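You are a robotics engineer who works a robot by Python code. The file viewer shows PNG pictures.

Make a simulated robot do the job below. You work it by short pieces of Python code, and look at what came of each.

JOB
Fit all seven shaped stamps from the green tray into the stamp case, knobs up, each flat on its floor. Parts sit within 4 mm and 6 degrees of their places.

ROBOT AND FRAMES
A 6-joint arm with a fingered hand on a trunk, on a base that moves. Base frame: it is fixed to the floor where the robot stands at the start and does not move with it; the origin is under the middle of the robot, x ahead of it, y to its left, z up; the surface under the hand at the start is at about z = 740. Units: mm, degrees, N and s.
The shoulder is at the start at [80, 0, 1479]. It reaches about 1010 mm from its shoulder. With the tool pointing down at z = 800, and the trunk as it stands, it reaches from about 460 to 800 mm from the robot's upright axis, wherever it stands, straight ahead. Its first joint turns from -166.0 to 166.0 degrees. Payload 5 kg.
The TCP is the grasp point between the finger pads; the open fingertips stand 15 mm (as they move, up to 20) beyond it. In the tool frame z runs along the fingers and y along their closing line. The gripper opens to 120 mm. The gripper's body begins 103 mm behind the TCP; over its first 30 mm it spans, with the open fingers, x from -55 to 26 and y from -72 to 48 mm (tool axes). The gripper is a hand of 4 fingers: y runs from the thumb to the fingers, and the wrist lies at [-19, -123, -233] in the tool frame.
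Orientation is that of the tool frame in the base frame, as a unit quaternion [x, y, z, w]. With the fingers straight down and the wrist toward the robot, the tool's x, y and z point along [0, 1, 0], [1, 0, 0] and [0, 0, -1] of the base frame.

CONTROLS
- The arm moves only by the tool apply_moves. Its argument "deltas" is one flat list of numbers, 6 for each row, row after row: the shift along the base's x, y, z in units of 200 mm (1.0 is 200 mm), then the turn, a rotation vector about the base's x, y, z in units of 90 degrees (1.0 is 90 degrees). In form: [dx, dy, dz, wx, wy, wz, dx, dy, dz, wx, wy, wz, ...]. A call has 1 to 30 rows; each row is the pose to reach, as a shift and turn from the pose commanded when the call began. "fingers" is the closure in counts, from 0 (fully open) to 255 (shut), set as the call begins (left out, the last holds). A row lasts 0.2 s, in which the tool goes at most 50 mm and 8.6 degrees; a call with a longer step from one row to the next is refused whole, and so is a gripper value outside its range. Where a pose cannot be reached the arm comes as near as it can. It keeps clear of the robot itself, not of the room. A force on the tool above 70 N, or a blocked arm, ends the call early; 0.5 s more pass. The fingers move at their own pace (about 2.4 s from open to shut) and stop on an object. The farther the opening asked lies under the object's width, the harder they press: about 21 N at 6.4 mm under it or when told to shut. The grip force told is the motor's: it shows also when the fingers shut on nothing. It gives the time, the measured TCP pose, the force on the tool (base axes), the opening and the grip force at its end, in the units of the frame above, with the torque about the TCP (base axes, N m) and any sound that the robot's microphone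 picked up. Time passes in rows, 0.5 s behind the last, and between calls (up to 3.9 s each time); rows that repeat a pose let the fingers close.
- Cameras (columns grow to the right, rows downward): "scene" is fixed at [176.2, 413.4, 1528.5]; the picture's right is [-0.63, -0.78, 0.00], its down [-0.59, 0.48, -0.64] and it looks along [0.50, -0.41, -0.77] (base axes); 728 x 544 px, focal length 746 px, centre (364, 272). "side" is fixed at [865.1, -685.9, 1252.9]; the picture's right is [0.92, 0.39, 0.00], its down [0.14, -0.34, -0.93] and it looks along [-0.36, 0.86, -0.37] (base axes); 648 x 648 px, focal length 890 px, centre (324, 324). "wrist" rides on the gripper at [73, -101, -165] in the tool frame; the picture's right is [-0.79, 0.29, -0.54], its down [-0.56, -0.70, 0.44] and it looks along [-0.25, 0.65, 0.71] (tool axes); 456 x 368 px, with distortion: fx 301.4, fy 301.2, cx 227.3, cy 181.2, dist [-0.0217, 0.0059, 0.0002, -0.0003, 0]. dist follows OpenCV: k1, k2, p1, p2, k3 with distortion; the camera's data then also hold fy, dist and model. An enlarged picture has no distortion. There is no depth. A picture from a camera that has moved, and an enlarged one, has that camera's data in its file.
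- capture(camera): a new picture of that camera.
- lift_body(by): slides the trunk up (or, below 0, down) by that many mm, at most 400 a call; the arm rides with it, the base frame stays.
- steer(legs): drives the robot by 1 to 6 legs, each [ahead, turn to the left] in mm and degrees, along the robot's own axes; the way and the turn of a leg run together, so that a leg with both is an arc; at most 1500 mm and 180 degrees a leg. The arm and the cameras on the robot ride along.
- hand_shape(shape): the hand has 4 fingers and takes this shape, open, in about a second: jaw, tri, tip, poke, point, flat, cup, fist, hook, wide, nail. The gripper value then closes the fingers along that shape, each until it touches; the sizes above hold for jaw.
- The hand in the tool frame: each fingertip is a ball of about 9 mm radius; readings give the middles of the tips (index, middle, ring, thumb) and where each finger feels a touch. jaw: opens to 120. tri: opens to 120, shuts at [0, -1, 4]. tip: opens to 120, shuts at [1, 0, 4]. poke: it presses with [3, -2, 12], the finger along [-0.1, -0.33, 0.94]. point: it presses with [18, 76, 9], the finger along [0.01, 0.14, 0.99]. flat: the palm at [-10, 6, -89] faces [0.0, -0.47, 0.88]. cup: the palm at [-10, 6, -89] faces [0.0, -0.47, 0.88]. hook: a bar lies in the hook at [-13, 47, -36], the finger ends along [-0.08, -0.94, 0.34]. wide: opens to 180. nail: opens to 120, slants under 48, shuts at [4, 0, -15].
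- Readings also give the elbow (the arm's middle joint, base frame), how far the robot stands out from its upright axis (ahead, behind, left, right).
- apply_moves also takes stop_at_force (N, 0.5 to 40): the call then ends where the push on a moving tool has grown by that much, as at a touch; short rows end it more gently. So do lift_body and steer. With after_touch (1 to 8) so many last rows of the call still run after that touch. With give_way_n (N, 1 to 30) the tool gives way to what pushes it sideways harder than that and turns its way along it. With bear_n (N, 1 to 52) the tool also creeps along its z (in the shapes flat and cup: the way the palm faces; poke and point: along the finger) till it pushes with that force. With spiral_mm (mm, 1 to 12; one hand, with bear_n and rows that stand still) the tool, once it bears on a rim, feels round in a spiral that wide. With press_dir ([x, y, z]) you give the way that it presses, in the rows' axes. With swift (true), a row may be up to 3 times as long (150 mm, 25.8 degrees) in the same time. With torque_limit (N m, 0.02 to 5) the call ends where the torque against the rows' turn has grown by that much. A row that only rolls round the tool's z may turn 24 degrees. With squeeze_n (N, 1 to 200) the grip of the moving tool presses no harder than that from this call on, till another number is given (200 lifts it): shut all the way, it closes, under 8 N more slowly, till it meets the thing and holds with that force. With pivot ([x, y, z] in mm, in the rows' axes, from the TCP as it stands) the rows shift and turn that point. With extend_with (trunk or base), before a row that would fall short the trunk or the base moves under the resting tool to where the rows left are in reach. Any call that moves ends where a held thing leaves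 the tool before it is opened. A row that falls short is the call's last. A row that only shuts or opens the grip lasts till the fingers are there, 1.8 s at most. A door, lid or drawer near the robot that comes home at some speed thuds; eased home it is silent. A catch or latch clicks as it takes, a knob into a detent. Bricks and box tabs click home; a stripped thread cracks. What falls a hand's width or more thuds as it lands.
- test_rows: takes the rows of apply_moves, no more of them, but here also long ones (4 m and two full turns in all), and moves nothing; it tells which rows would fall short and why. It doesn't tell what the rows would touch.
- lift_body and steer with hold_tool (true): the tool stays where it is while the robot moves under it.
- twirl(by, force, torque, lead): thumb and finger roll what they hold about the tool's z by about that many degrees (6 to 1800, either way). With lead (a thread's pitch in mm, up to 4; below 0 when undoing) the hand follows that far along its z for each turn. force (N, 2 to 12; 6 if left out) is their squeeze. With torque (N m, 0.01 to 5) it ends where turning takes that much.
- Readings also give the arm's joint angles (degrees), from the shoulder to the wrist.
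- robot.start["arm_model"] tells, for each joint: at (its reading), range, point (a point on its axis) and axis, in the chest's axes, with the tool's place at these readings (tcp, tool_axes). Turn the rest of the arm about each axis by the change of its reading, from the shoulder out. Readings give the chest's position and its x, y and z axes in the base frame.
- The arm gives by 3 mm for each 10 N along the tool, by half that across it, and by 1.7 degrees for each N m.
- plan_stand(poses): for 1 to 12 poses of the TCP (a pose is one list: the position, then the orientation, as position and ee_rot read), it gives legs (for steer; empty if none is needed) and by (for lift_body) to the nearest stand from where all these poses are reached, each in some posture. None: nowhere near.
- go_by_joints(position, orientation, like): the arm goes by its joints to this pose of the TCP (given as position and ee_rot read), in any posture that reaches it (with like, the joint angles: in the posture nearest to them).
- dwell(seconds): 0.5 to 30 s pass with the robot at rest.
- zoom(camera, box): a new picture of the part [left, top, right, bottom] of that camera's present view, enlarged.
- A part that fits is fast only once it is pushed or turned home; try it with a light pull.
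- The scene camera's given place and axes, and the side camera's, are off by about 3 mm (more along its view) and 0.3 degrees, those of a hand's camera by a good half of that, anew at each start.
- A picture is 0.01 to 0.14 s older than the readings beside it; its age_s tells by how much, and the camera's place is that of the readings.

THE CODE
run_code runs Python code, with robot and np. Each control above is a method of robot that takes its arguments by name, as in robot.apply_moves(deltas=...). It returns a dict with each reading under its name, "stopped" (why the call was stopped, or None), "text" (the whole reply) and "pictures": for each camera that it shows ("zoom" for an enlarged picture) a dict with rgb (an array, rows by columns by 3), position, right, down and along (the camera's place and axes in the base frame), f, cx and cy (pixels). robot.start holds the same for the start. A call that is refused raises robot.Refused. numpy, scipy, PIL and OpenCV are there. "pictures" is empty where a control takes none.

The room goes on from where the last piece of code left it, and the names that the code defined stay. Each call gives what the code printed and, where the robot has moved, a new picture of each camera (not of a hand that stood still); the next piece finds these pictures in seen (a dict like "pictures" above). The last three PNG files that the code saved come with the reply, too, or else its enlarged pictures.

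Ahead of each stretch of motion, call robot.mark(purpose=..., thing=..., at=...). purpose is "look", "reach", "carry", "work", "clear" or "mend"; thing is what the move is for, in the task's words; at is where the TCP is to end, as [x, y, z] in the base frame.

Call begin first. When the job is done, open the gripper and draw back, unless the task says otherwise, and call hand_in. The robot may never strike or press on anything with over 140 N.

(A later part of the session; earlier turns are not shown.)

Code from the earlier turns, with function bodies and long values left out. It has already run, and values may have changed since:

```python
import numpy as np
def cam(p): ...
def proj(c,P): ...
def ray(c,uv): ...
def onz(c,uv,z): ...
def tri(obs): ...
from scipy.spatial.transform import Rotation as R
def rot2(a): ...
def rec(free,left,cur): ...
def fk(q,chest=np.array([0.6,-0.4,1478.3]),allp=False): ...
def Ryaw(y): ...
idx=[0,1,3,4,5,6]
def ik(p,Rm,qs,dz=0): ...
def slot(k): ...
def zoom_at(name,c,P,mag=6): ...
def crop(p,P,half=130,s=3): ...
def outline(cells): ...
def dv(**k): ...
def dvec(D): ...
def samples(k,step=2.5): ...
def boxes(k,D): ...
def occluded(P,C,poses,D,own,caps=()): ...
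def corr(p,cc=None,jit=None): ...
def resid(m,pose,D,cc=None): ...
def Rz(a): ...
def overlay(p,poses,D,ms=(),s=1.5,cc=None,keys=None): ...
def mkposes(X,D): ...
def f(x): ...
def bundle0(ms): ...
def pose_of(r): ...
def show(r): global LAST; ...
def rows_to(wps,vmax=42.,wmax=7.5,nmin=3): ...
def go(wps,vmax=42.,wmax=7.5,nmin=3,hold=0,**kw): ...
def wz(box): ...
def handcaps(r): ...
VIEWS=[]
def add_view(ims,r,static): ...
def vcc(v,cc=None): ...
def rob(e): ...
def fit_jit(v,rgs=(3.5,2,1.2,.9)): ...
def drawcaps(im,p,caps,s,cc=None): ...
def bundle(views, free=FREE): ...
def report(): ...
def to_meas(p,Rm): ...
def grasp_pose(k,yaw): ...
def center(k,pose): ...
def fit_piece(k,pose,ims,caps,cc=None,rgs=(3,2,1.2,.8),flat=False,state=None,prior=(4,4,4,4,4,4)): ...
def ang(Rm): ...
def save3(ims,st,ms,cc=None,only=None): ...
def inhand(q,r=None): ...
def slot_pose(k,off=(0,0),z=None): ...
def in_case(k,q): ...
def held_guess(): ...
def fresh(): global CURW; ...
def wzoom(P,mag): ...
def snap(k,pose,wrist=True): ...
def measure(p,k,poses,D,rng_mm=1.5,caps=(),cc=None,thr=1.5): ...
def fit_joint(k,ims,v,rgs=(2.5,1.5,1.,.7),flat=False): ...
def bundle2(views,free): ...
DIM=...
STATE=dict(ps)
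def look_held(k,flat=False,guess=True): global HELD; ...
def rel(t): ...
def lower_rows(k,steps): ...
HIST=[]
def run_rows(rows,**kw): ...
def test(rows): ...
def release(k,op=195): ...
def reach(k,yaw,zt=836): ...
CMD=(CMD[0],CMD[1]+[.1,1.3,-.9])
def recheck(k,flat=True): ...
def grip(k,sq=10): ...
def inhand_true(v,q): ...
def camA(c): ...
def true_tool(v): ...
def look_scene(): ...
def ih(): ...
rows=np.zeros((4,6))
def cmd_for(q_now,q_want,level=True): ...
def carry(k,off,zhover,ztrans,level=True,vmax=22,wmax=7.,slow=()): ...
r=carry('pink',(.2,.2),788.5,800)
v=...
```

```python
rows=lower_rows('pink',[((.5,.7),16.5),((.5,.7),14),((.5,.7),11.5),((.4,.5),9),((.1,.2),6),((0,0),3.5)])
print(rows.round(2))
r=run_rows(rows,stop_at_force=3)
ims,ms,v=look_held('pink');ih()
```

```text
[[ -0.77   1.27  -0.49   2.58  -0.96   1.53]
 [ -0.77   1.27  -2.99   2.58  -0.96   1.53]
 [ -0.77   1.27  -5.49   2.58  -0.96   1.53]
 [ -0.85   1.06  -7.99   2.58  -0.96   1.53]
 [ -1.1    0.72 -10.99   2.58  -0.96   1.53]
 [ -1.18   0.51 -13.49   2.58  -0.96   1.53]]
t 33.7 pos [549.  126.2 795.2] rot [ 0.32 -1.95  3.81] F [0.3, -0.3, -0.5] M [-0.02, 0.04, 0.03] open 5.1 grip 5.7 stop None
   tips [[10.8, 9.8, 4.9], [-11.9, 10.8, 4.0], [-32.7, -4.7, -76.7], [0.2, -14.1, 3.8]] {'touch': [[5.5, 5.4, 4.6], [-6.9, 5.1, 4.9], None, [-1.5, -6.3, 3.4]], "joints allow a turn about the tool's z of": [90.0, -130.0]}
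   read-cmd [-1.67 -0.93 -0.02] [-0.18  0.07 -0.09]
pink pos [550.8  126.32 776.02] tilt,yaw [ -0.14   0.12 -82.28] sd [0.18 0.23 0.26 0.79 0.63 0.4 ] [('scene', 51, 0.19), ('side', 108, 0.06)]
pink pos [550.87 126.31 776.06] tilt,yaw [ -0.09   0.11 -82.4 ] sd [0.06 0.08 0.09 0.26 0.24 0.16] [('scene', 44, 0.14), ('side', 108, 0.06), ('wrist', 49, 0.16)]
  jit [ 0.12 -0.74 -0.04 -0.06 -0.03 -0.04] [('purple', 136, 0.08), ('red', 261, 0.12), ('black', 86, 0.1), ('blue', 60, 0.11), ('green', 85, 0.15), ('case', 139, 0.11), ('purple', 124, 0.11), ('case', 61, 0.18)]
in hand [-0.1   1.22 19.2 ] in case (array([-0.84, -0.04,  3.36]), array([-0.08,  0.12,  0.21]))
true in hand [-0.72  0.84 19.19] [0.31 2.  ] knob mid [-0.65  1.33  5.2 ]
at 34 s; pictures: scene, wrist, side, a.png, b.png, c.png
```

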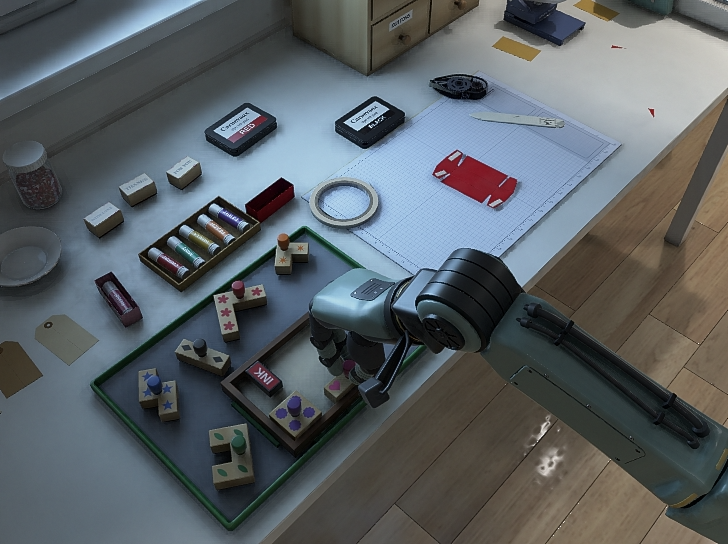

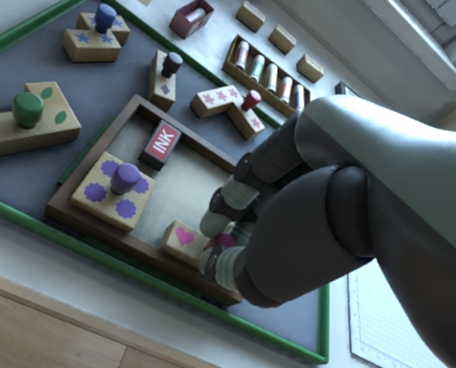

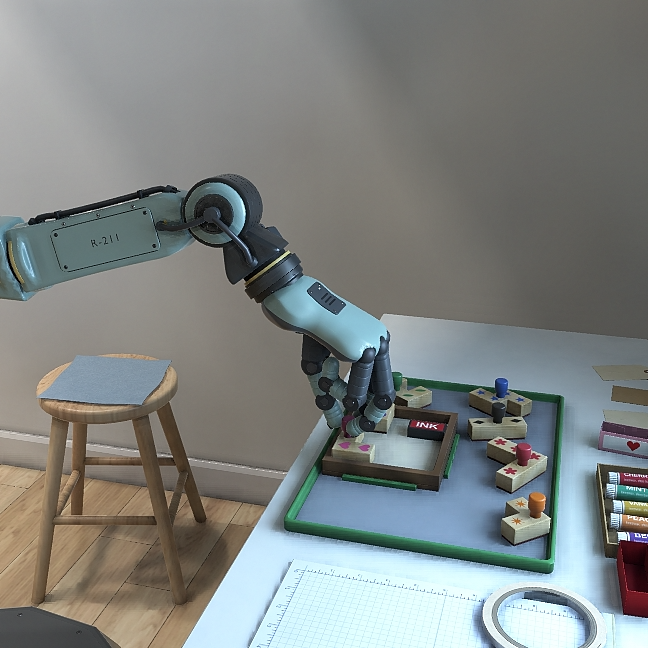

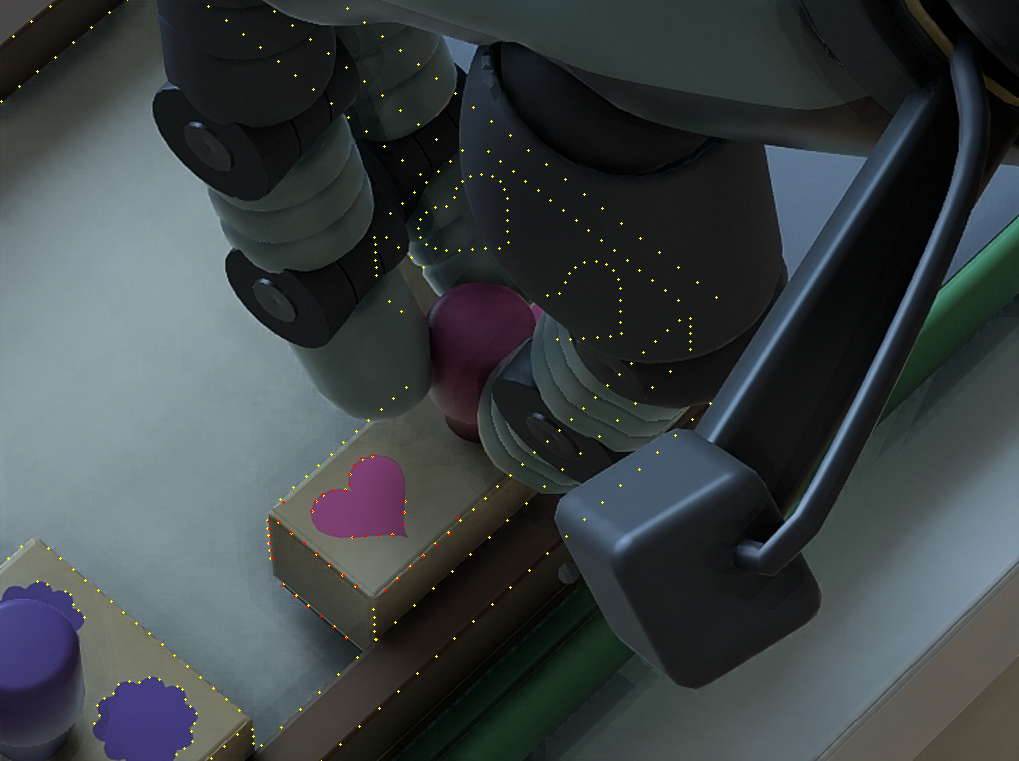

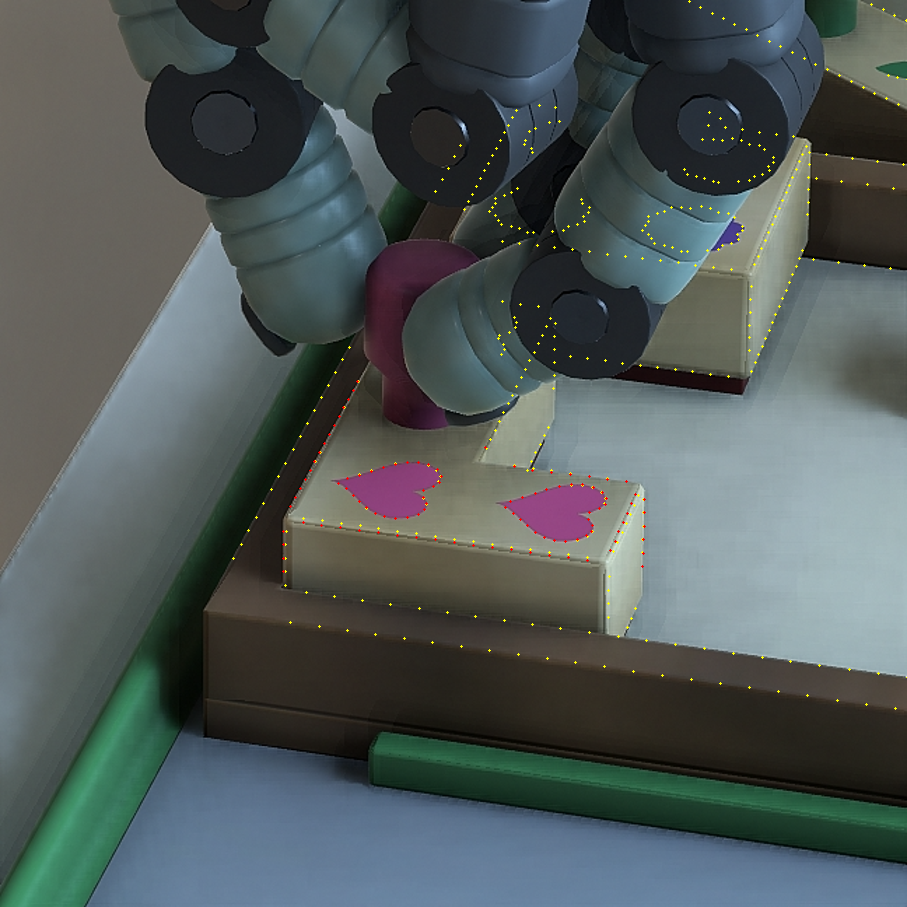

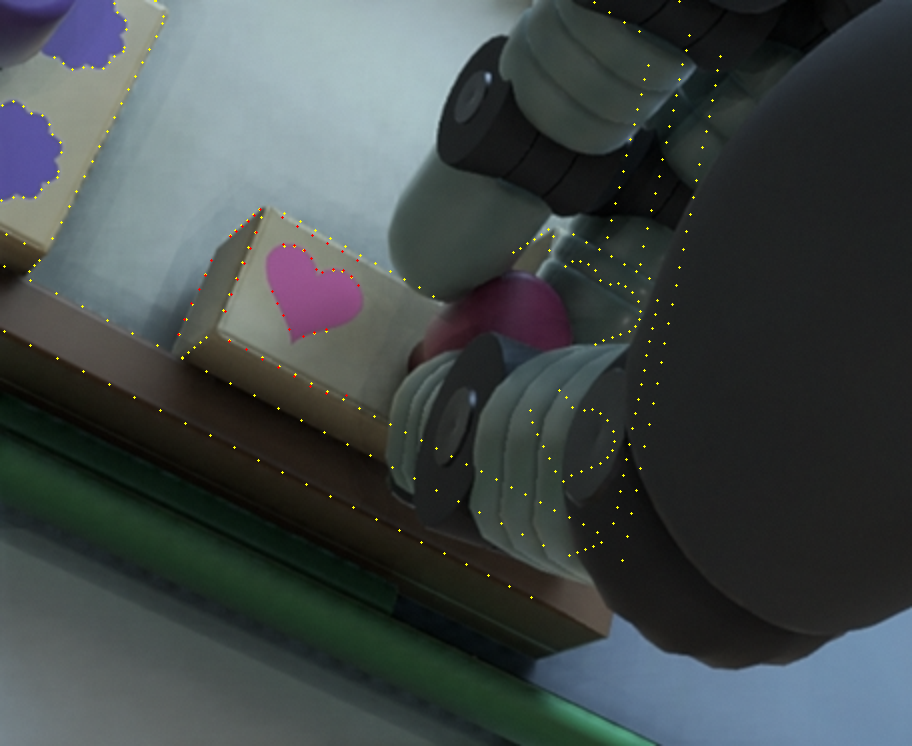

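```python
rows=lower_rows('pink',[((-.8,-.7),2.2),((-.8,-.7),.8),((-.8,-.7),-.2)]);rows[:,3:]=0
r=run_rows(rows,stop_at_force=3)
ims,ms,v=look_held('pink');ih()
# joint-space view of the positioning error
def jac(q):
    ch=np.array([0,0,1379.6]);p0,R0=fk(q,ch);J=[]
    for i in idx:
        q2=q.copy();q2[i]+=.01;p1,R1=fk(q2,ch);J.append(np.r_[p1-p0,R.from_matrix(R1@R0.T).as_rotvec(degrees=True)]/.01)
    return np.array(J).T
def analyse():
    for C,(Rr,pr),rows in HIST:
        vs=[v_ for v_ in VIEWS if np.allclose(v_['r']['position'],pr)]
        if not vs:continue
        Rt,pt=true_tool(vs[0]);J=jac(np.array(vs[0]['r']['joint angles']));Ji=np.linalg.inv(J)
        e=np.r_[pt-C[1],R.from_matrix(Rt@C[0].T).as_rotvec(degrees=True)]
        d=rows[-1]-(rows[-3] if len(rows)>2 else 0)
        print(vs[0]['r']['clock'],'err',e.round(2),'dq',(Ji@e).round(2),'last',(Ji@d).round(2),'all',(Ji@rows[-1]).round(1))
np.set_printoptions(suppress=True,linewidth=220)
analyse()
```

```text
t 34.7 pos [549.6 126.6 792.7] rot [ 0.32 -1.95  3.81] F [-0.3, 0.0, -0.1] M [-0.01, -0.01, 0.01] open 5.1 grip 5.5 stop None
   tips [[10.8, 9.8, 4.9], [-11.9, 10.8, 4.0], [-32.7, -4.7, -76.7], [0.2, -14.1, 3.8]] {'touch': [[5.6, 5.9, 5.0], [-6.9, 6.1, 5.1], None, [-1.2, -6.2, 4.2]], "joints allow a turn about the tool's z of": [90.0, -130.0]}
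   read-cmd [-1.16  0.14  1.04] [-0.18  0.07 -0.09]
pink pos [550.92 126.25 772.87] tilt,yaw [ 8.000e-02  2.600e-01 -8.201e+01] sd [0.18 0.23 0.26 0.78 0.64 0.41] [('scene', 52, 0.18), ('side', 108, 0.06)]
pink pos [550.99 126.25 772.95] tilt,yaw [  0.21   0.26 -82.14] sd [0.06 0.08 0.09 0.26 0.24 0.16] [('scene', 49, 0.17), ('side', 107, 0.06), ('wrist', 49, 0.19)]
  jit [-0.02  0.94 -0.5   0.01  0.    0.05] [('purple', 137, 0.07), ('red', 262, 0.1), ('black', 88, 0.1), ('blue', 45, 0.12), ('green', 86, 0.15), ('case', 138, 0.1), ('purple', 120, 0.11), ('case', 55, 0.17)]
in hand [-0.53  0.69 19.78] in case (array([-0.73, -0.12,  0.25]), array([0.25, 0.23, 0.47]))
true in hand [-0.72  0.82 19.23] [-0.03  2.15] knob mid [-0.72  1.35  5.24]
21.1 err [ 0.81  0.66 -0.98  0.   -0.03  0.07] dq [-0.07  0.23 -0.59  0.    0.31 -0.24] last [0. 0. 0. 0. 0. 0.] all [ 0.1 -0.1  0.3 -0.  -0.3  0. ]
23.1 err [-0.18  0.17 -0.65 -0.13  0.07 -0.08] dq [-0.07 -0.02 -0.02 -0.15  0.06  0.11] last [-0.   -0.06 -1.15 -0.05  0.97 -0.72] all [ -6.9 -51.4  90.3  -9.6  23.3  99.3]
24.9 err [-0.    0.95  0.22 -0.16  0.32 -0.02] dq [-0.17  0.18 -0.21 -0.21 -0.11  0.31] last [-0.    0.14 -1.76  0.03  1.3  -0.97] all [ 0.6  2.  -9.8  0.3  6.3 -5.3]
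26.6 err [-0.03  0.96  0.01 -0.15  0.3  -0.01] dq [-0.17  0.17 -0.23 -0.2  -0.08  0.27] last [0. 0. 0. 0. 0. 0.] all [0. 0. 0. 0. 0. 0.]
27.8 err [-0.33 -0.05 -1.47 -0.12  0.3  -0.06] dq [-0.05  0.14 -0.43 -0.17  0.07  0.08] last [ 0.   -0.06  1.11 -0.   -0.84  0.63] all [ 0.  -0.1  1.9 -0.  -1.4  1. ]
32.0 err [-0.4  -0.35 -0.02  0.05 -0.04  0.04] dq [ 0.07 -0.1   0.09  0.09  0.08 -0.08] last [-0.   -0.15 -0.73 -0.06  0.86  0.18] all [-44.9  -8.   10.1 -75.4 -22.7 116.7]
33.7 err [-1.31 -0.28 -0.01 -0.22  0.14 -0.1 ] dq [-0.16 -0.07  0.14 -0.31 -0.29  0.19] last [ 0.07 -0.19 -0.74 -0.01  0.92  0.07] all [ 1.9 -1.4 -1.4  3.9  4.8 -2.2]
34.7 err [-1.28  0.34  0.48 -0.24  0.11 -0.1 ] dq [-0.27 -0.04  0.19 -0.4  -0.36  0.29] last [-0.   -0.05 -0.36 -0.02  0.4   0.06] all [ 0.1 -0.1 -0.5  0.   0.6 -0. ]
at 35 s; pictures: scene, wrist, side, a.png, b.png, c.png
```

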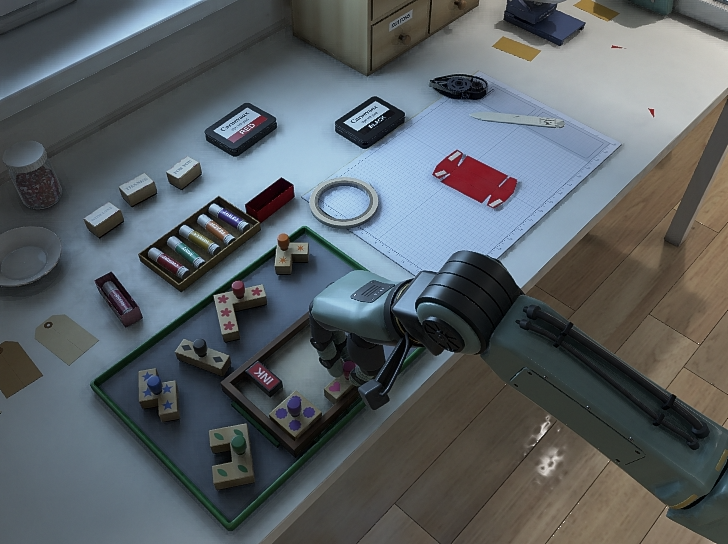

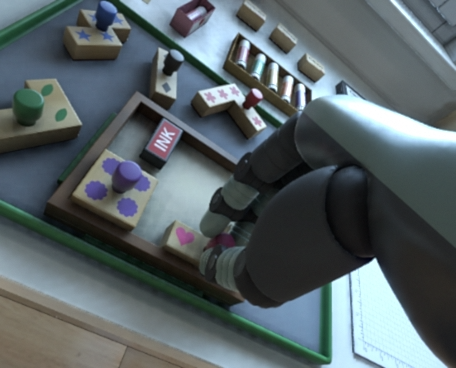

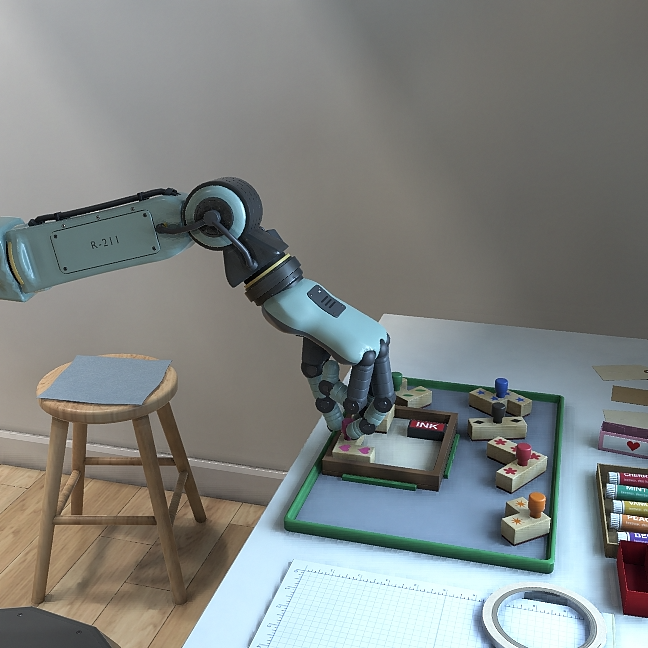

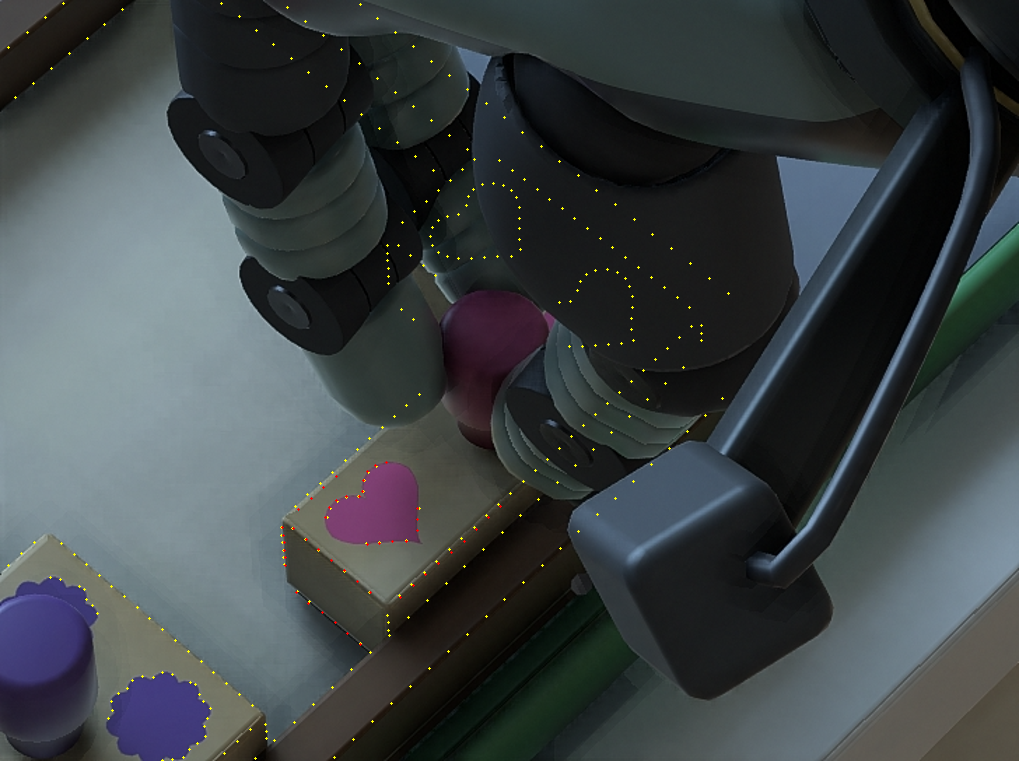

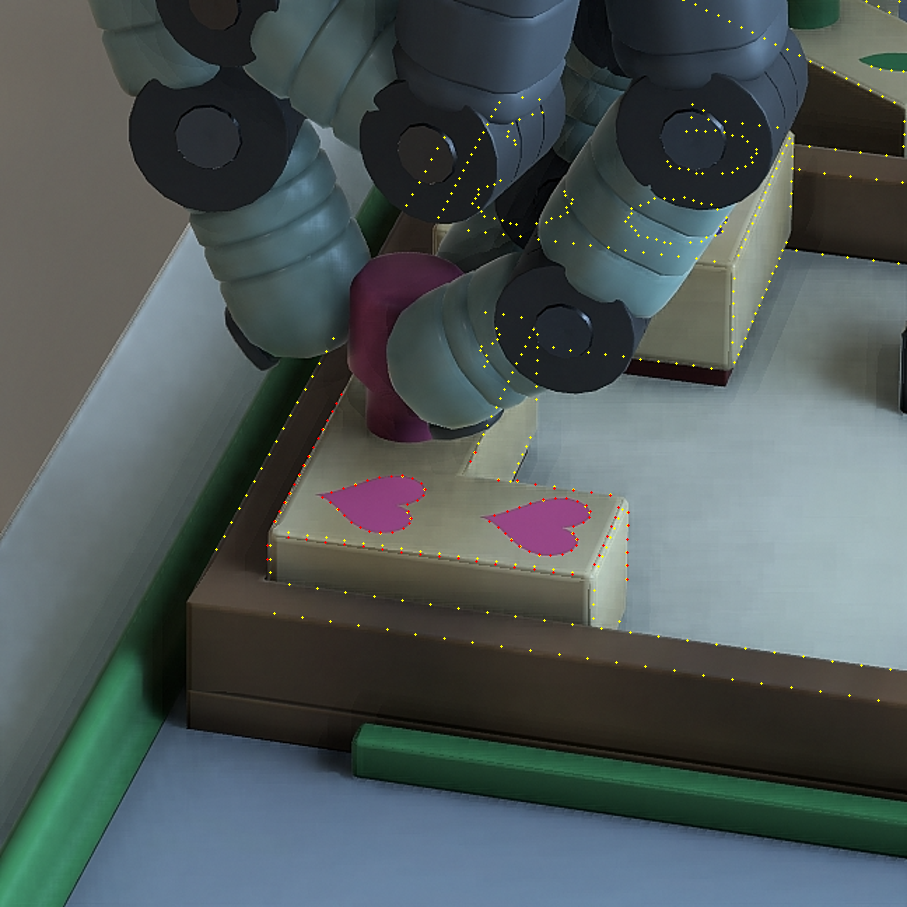

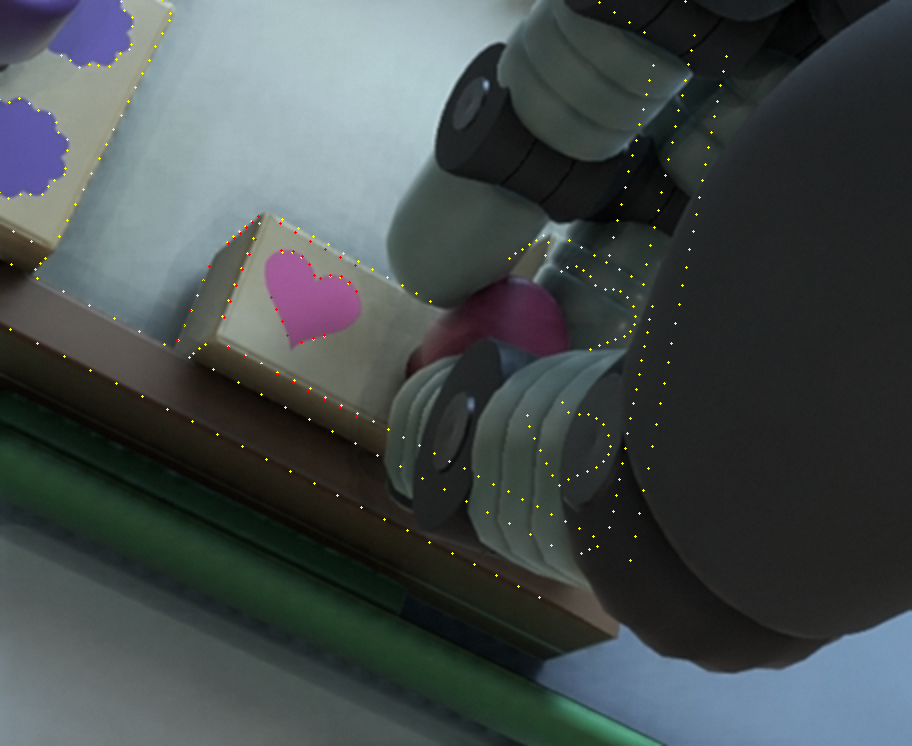

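```python
GOFF=np.array([0.,.6,0]);GZ=18.4
def reach(k,yaw,zt=832):
    Rm=Ryaw(yaw);p=np.r_[STATE[k][1][:2],DIM['zt']+GZ]-Rm@GOFF
    robot.mark(purpose='reach',thing=k+' stamp',at=p.round(1).tolist())
    a=CMD[1].copy();b=p.copy();a[2]=b[2]=zt
    rv=R.from_matrix(Rm@CMD[0].T).as_rotvec()
    def Ri(s):return R.from_rotvec(rv*s).as_matrix()@CMD[0]
    rows=rows_to([(a*.85+b*.15,Ri(.15)),(a*.12+b*.88,Ri(.9)),(p+[0,0,32],Rm)],vmax=34,wmax=7.6)
    e=rows[-1]
    rows=np.r_[rows,[e-[0,0,d,0,0,0] for d in (10,20,28,32)]]
    if len(rows)>30: raise Exception('long')
    test(rows)
    return run_rows(rows,fingers=200)
r=release('pink',200)
r=reach('green',-45)
recheck('pink',False);recheck('purple',False)
v=look_scene();print(inhand_true(v,STATE['green']))
```

```text
t 37.4 pos [550.  126.8 824. ] rot [ 0.16 -1.95  3.81] F [-0.1, 0.4, 0.0] M [0.02, -0.03, -0.02] open 27.0 grip 0.0 stop None
   tips [[11.1, 21.8, 3.7], [-11.9, 21.9, 4.4], [-33.3, -8.4, -65.7], [-0.7, -23.1, 3.0]] {"joints allow a turn about the tool's z of": [80.0, -110.0]}
   read-cmd [-0.76  0.34  0.34] [-0.34  0.06 -0.1 ]
['every row is in reach', 'fingertips at the last pose, as now bent (base frame): [[577.0, 271.0, 782.0], [561.0, 254.0, 781.0], [525.0, 260.0, 852.0], [538.0, 294.0, 783.0]]']
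t 40.3 pos [555.5 278.3 786.2] rot [ -0.08  -0.08 -44.82] F [0.1, -0.6, 0.0] M [0.02, 0.01, 0.02] open 27.0 grip 0.1 stop None
   tips [[11.1, 21.8, 3.7], [-11.9, 21.9, 4.4], [-33.3, -8.4, -65.7], [-0.7, -23.1, 3.0]] {"joints allow a turn about the tool's z of": [80.0, -210.0]}
   read-cmd [0.63 0.95 0.99] [-0.11 -0.04  0.18]
pink pos [550.94 126.23 772.78] tilt,yaw [ -0.2    0.1  -82.42] sd [0.04 0.05 0.06 0.16 0.18 0.09] [('scene', 156, 0.06), ('side', 133, 0.09)]
   in case (array([-0.78, -0.13,  0.09]), array([-0.19,  0.12,  0.19]))
purple pos [551.86 204.24 772.82] tilt,yaw [-0.01 -0.06  7.81] sd [0.04 0.05 0.05 0.17 0.18 0.15] [('scene', 94, 0.07), ('side', 146, 0.06)]
   in case (array([-0.83,  0.11,  0.13]), array([-0.02, -0.05,  0.42]))
[('orange', 8, 0.72), ('orange', 121, 0.26), ('red', 271, 0.19), ('red', 272, 0.19), ('black', 117, 0.17), ('black', 117, 0.2), ('blue', 165, 0.08), ('blue', 124, 0.08), ('green', 58, 0.13), ('green', 128, 0.17), ('case', 33, 0.32), ('case', 34, 0.37)] [-0.65  1.48 -0.5  -0.1   0.05  0.03]
(array([ 0.57094243,  1.12247946, 18.07708682]), array([-0.00115065,  0.00139062, -0.99999837]))
at 40 s; pictures: scene, wrist, side, 179_zoom.png, 180_zoom.png, 181_zoom.png
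```

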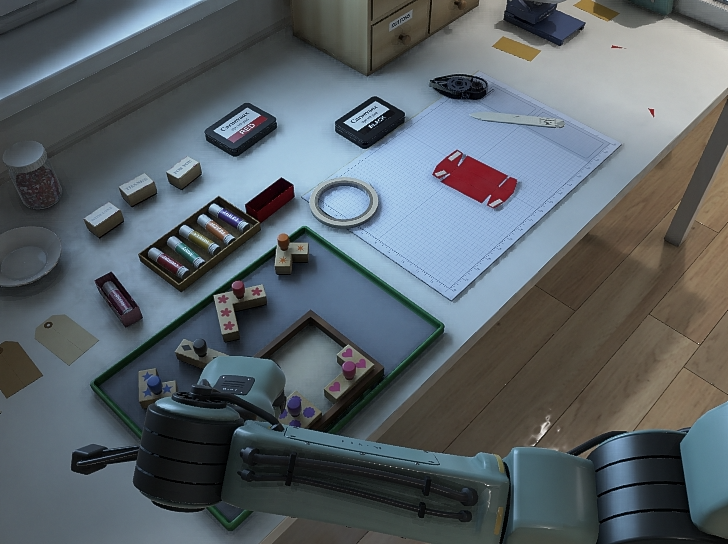

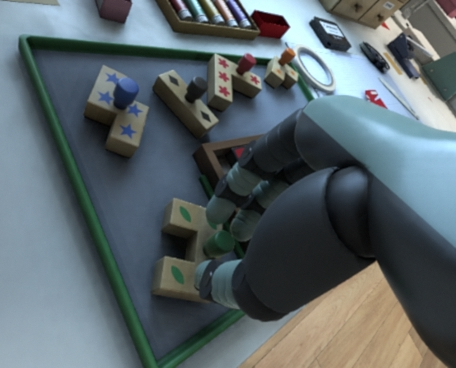

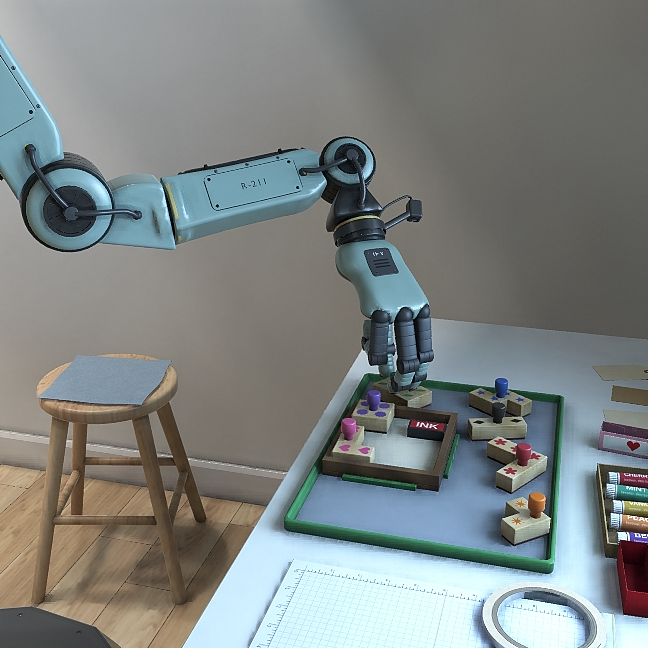

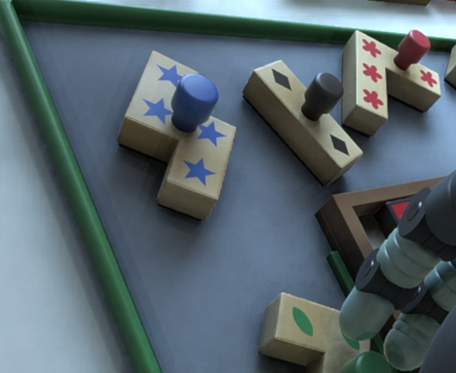

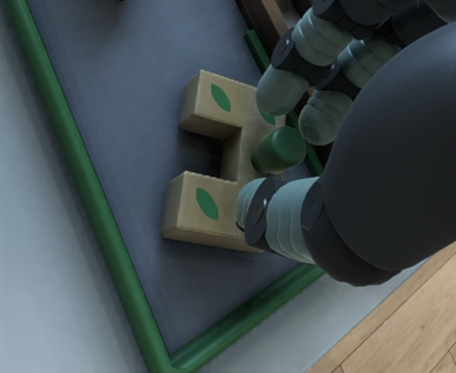

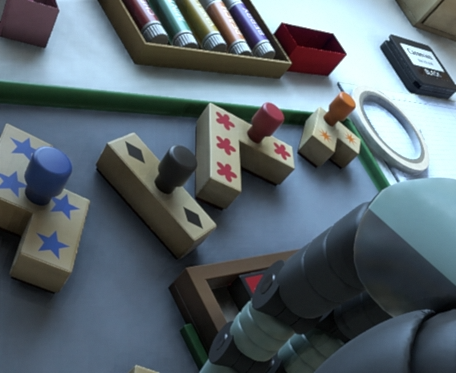

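```python
_hc=handcaps
def handcaps(r):
    L=_hc(r);Rm,p=pose_of(r);w=p+Rm@[-19,-123,-233];e=np.array(r['elbow'])
    L+=[(w*(1-s)+e*s,62) for s in np.linspace(0,1,14)]
    L+=[(p+Rm@(np.array([84,-120,-190.])*(1-s)+np.array([0,-100,-200.])*s),r_) for s,r_ in ((0,24),(.25,16),(.4,16),(.55,16),(.7,16))]
    return L
_measure=measure
def measure(p,k,poses,D,rng_mm=1.5,caps=(),cc=None,thr=1.5):
    if p['name']=='wrist' and len(caps)>60:
        C=p['position'];caps=[(c,r_) for c,r_ in caps if np.linalg.norm(c-C)>r_+12 and (c-C)@p['along']>10]
    return _measure(p,k,poses,D,rng_mm,caps,cc,thr)
r=run_rows(np.zeros((3,6)),fingers=255,squeeze_n=8)
ims,ms,v=look_held('green',guess=False);ih()
```

```text
t 42.2 pos [555.4 278.5 786.4] rot [ -0.08  -0.08 -44.82] F [-1.7, 0.6, 0.3] M [0.01, 0.02, -0.02] open 6.7 grip 5.1 stop None
   tips [[12.0, 11.5, 5.3], [-11.0, 11.1, 5.4], [-32.9, -7.6, -71.9], [1.5, -14.5, 2.6]] {'mean force': [0.15, -0.23, 0.25], 'touch': [[5.2, 6.5, 4.7], [-5.6, 5.9, 5.0], None, [0.9, -7.0, 4.1]], "joints allow a turn about the tool's z of": [80.0, -210.0]}
   read-cmd [0.53 1.15 1.19] [-0.11 -0.04  0.18]
green pos [555.66 277.45 766.82] tilt,yaw [ -0.17   0.06 -31.63] sd [0.93 3.14 1.6  0.64 0.55 1.15] [('side', 113, 0.1)]
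green pos [555.78 277.24 766.95] tilt,yaw [  0.27   0.07 -31.57] sd [0.08 0.12 0.08 0.19 0.11 0.11] [('side', 109, 0.07), ('wrist', 147, 0.07)]
  jit [-0.77  1.58 -0.27 -0.06  0.05  0.05] [('orange', 6, 0.51), ('red', 272, 0.2), ('black', 117, 0.18), ('blue', 165, 0.08), ('case', 34, 0.36)]
in hand [-0.61  1.12 19.45] in case (array([-64.55, 127.  ,  -5.75]), array([   0.28,    0.04, -128.96]))
true in hand [ 0.98  1.22 17.98] [-0.14  0.37] knob mid [0.95 1.31 3.98]
at 42 s; pictures: scene, wrist, side, a.png, b.png, c.png
```

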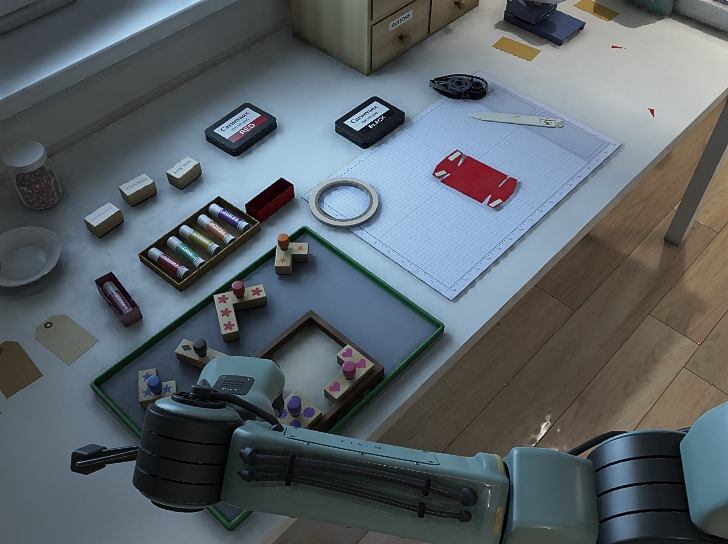

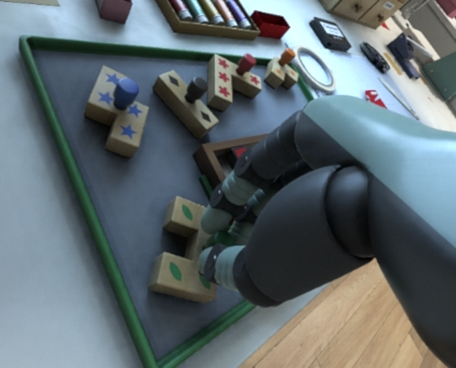

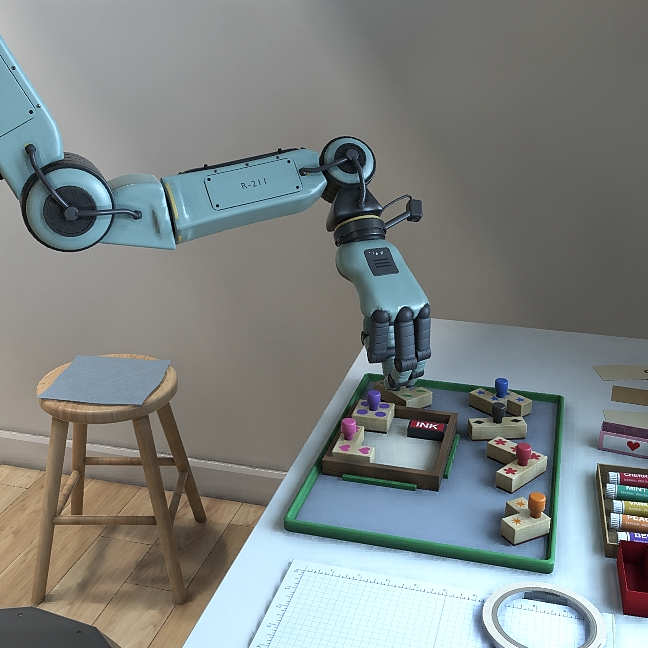

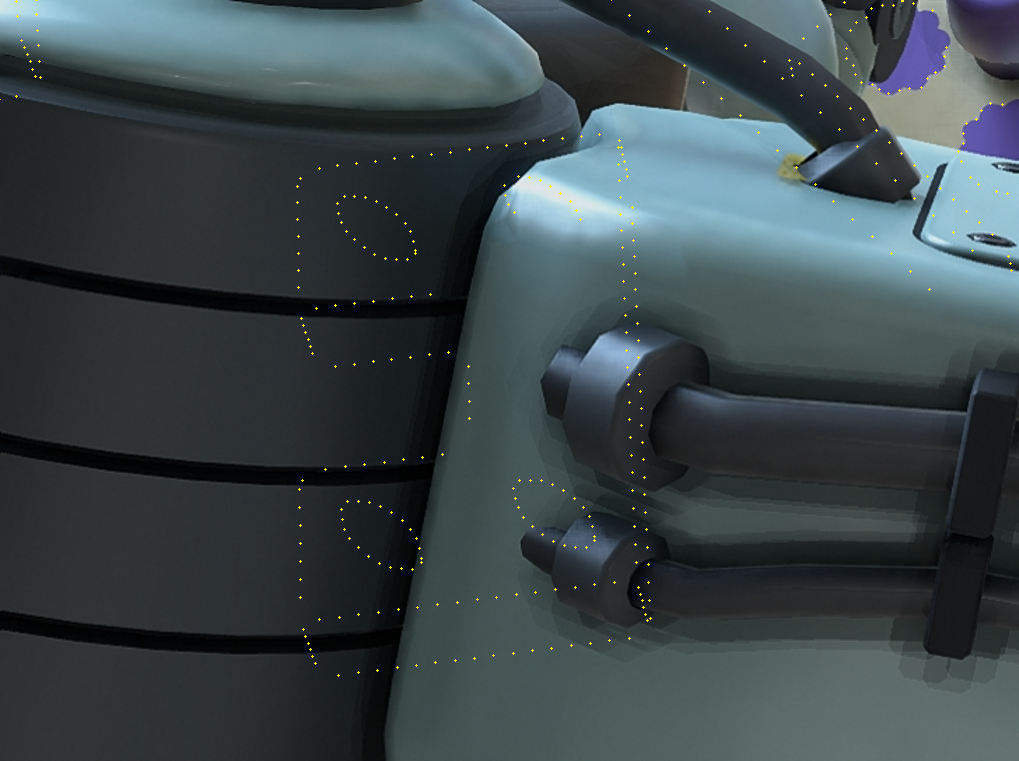

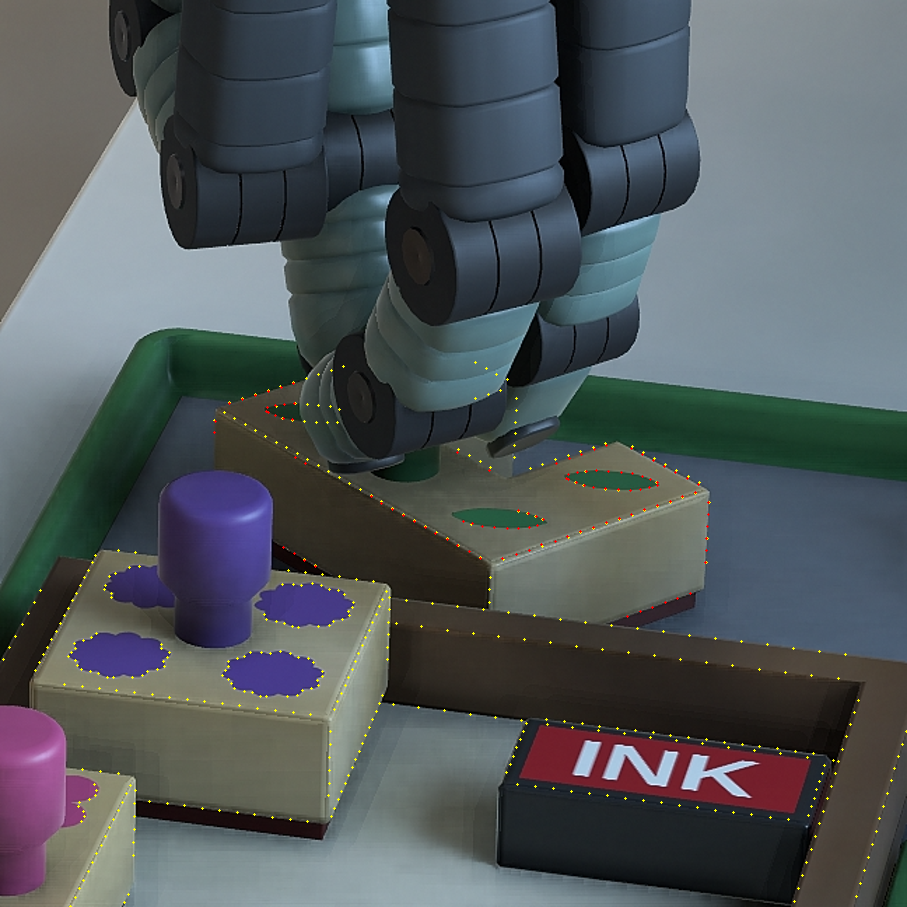

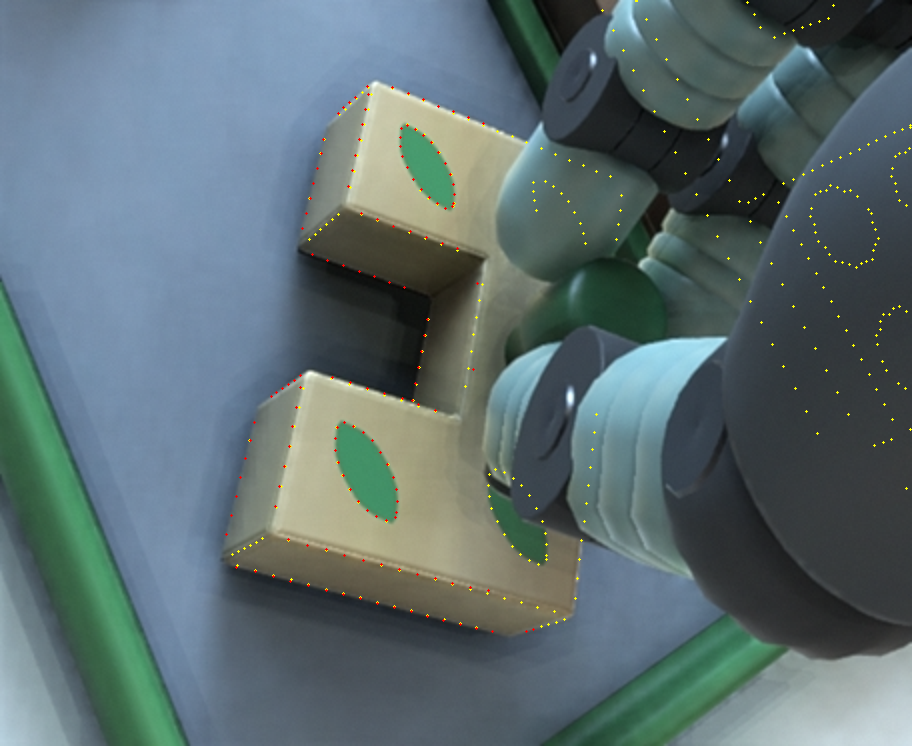

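```python
r=carry('green',(-.2,-.3),789,820,wmax=7.9,slow=(2,6,13))
if r['stopped'] is None:
    ims,ms,v=look_held('green');ih()
```

```text
30
['every row is in reach', 'fingertips at the last pose, as now bent (base frame): [[626.0, 172.0, 803.0], [649.0, 168.0, 803.0], [669.0, 147.0, 880.0], [634.0, 145.0, 805.0]]']
t 48.6 pos [637.4 158.  808. ] rot [ 0.18 -0.53 83.81] F [0.7, 0.6, -1.0] M [0.01, -0.01, -0.04] open 6.7 grip 8.2 stop None
   tips [[10.8, 11.5, 4.5], [-11.1, 10.1, 4.7], [-33.6, -4.9, -76.7], [1.5, -14.5, 2.6]] {'touch': [[6.3, 7.7, 3.9], [-5.7, 6.2, 5.5], None, [0.7, -5.6, 3.9]], "joints allow a turn about the tool's z of": [210.0, -50.0]}
   read-cmd [-0.04  0.25  0.74] [ 0.22 -0.09 -0.15]
green pos [636.18 159.84 788.96] tilt,yaw [-0.67  0.6  96.64] sd [0.12 0.12 0.24 0.46 0.57 0.24] [('scene', 164, 0.13), ('side', 100, 0.11)]
green pos [636.22 159.77 788.94] tilt,yaw [-0.94  0.62 96.63] sd [0.04 0.05 0.09 0.13 0.21 0.08] [('scene', 159, 0.13), ('side', 106, 0.08), ('wrist', 152, 0.12)]
  jit [-1.01 -1.44  1.13 -0.07  0.06 -0.02] [('pink', 30, 0.13), ('purple', 141, 0.14), ('blue', 36, 0.24), ('case', 93, 0.09), ('pink', 74, 0.1), ('purple', 96, 0.13), ('case', 86, 0.2), ('case', 17, 0.26)]
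in hand [ 1.43  1.47 19.07] in case (array([ 0.11,  0.16, 16.24]), array([-0.85,  0.74, -0.76]))
true in hand [ 1.05  1.09 18.27] [-0.91  1.34] knob mid [0.83 1.42 4.28]
at 49 s; pictures: scene, wrist, side, a.png, b.png, c.png
```

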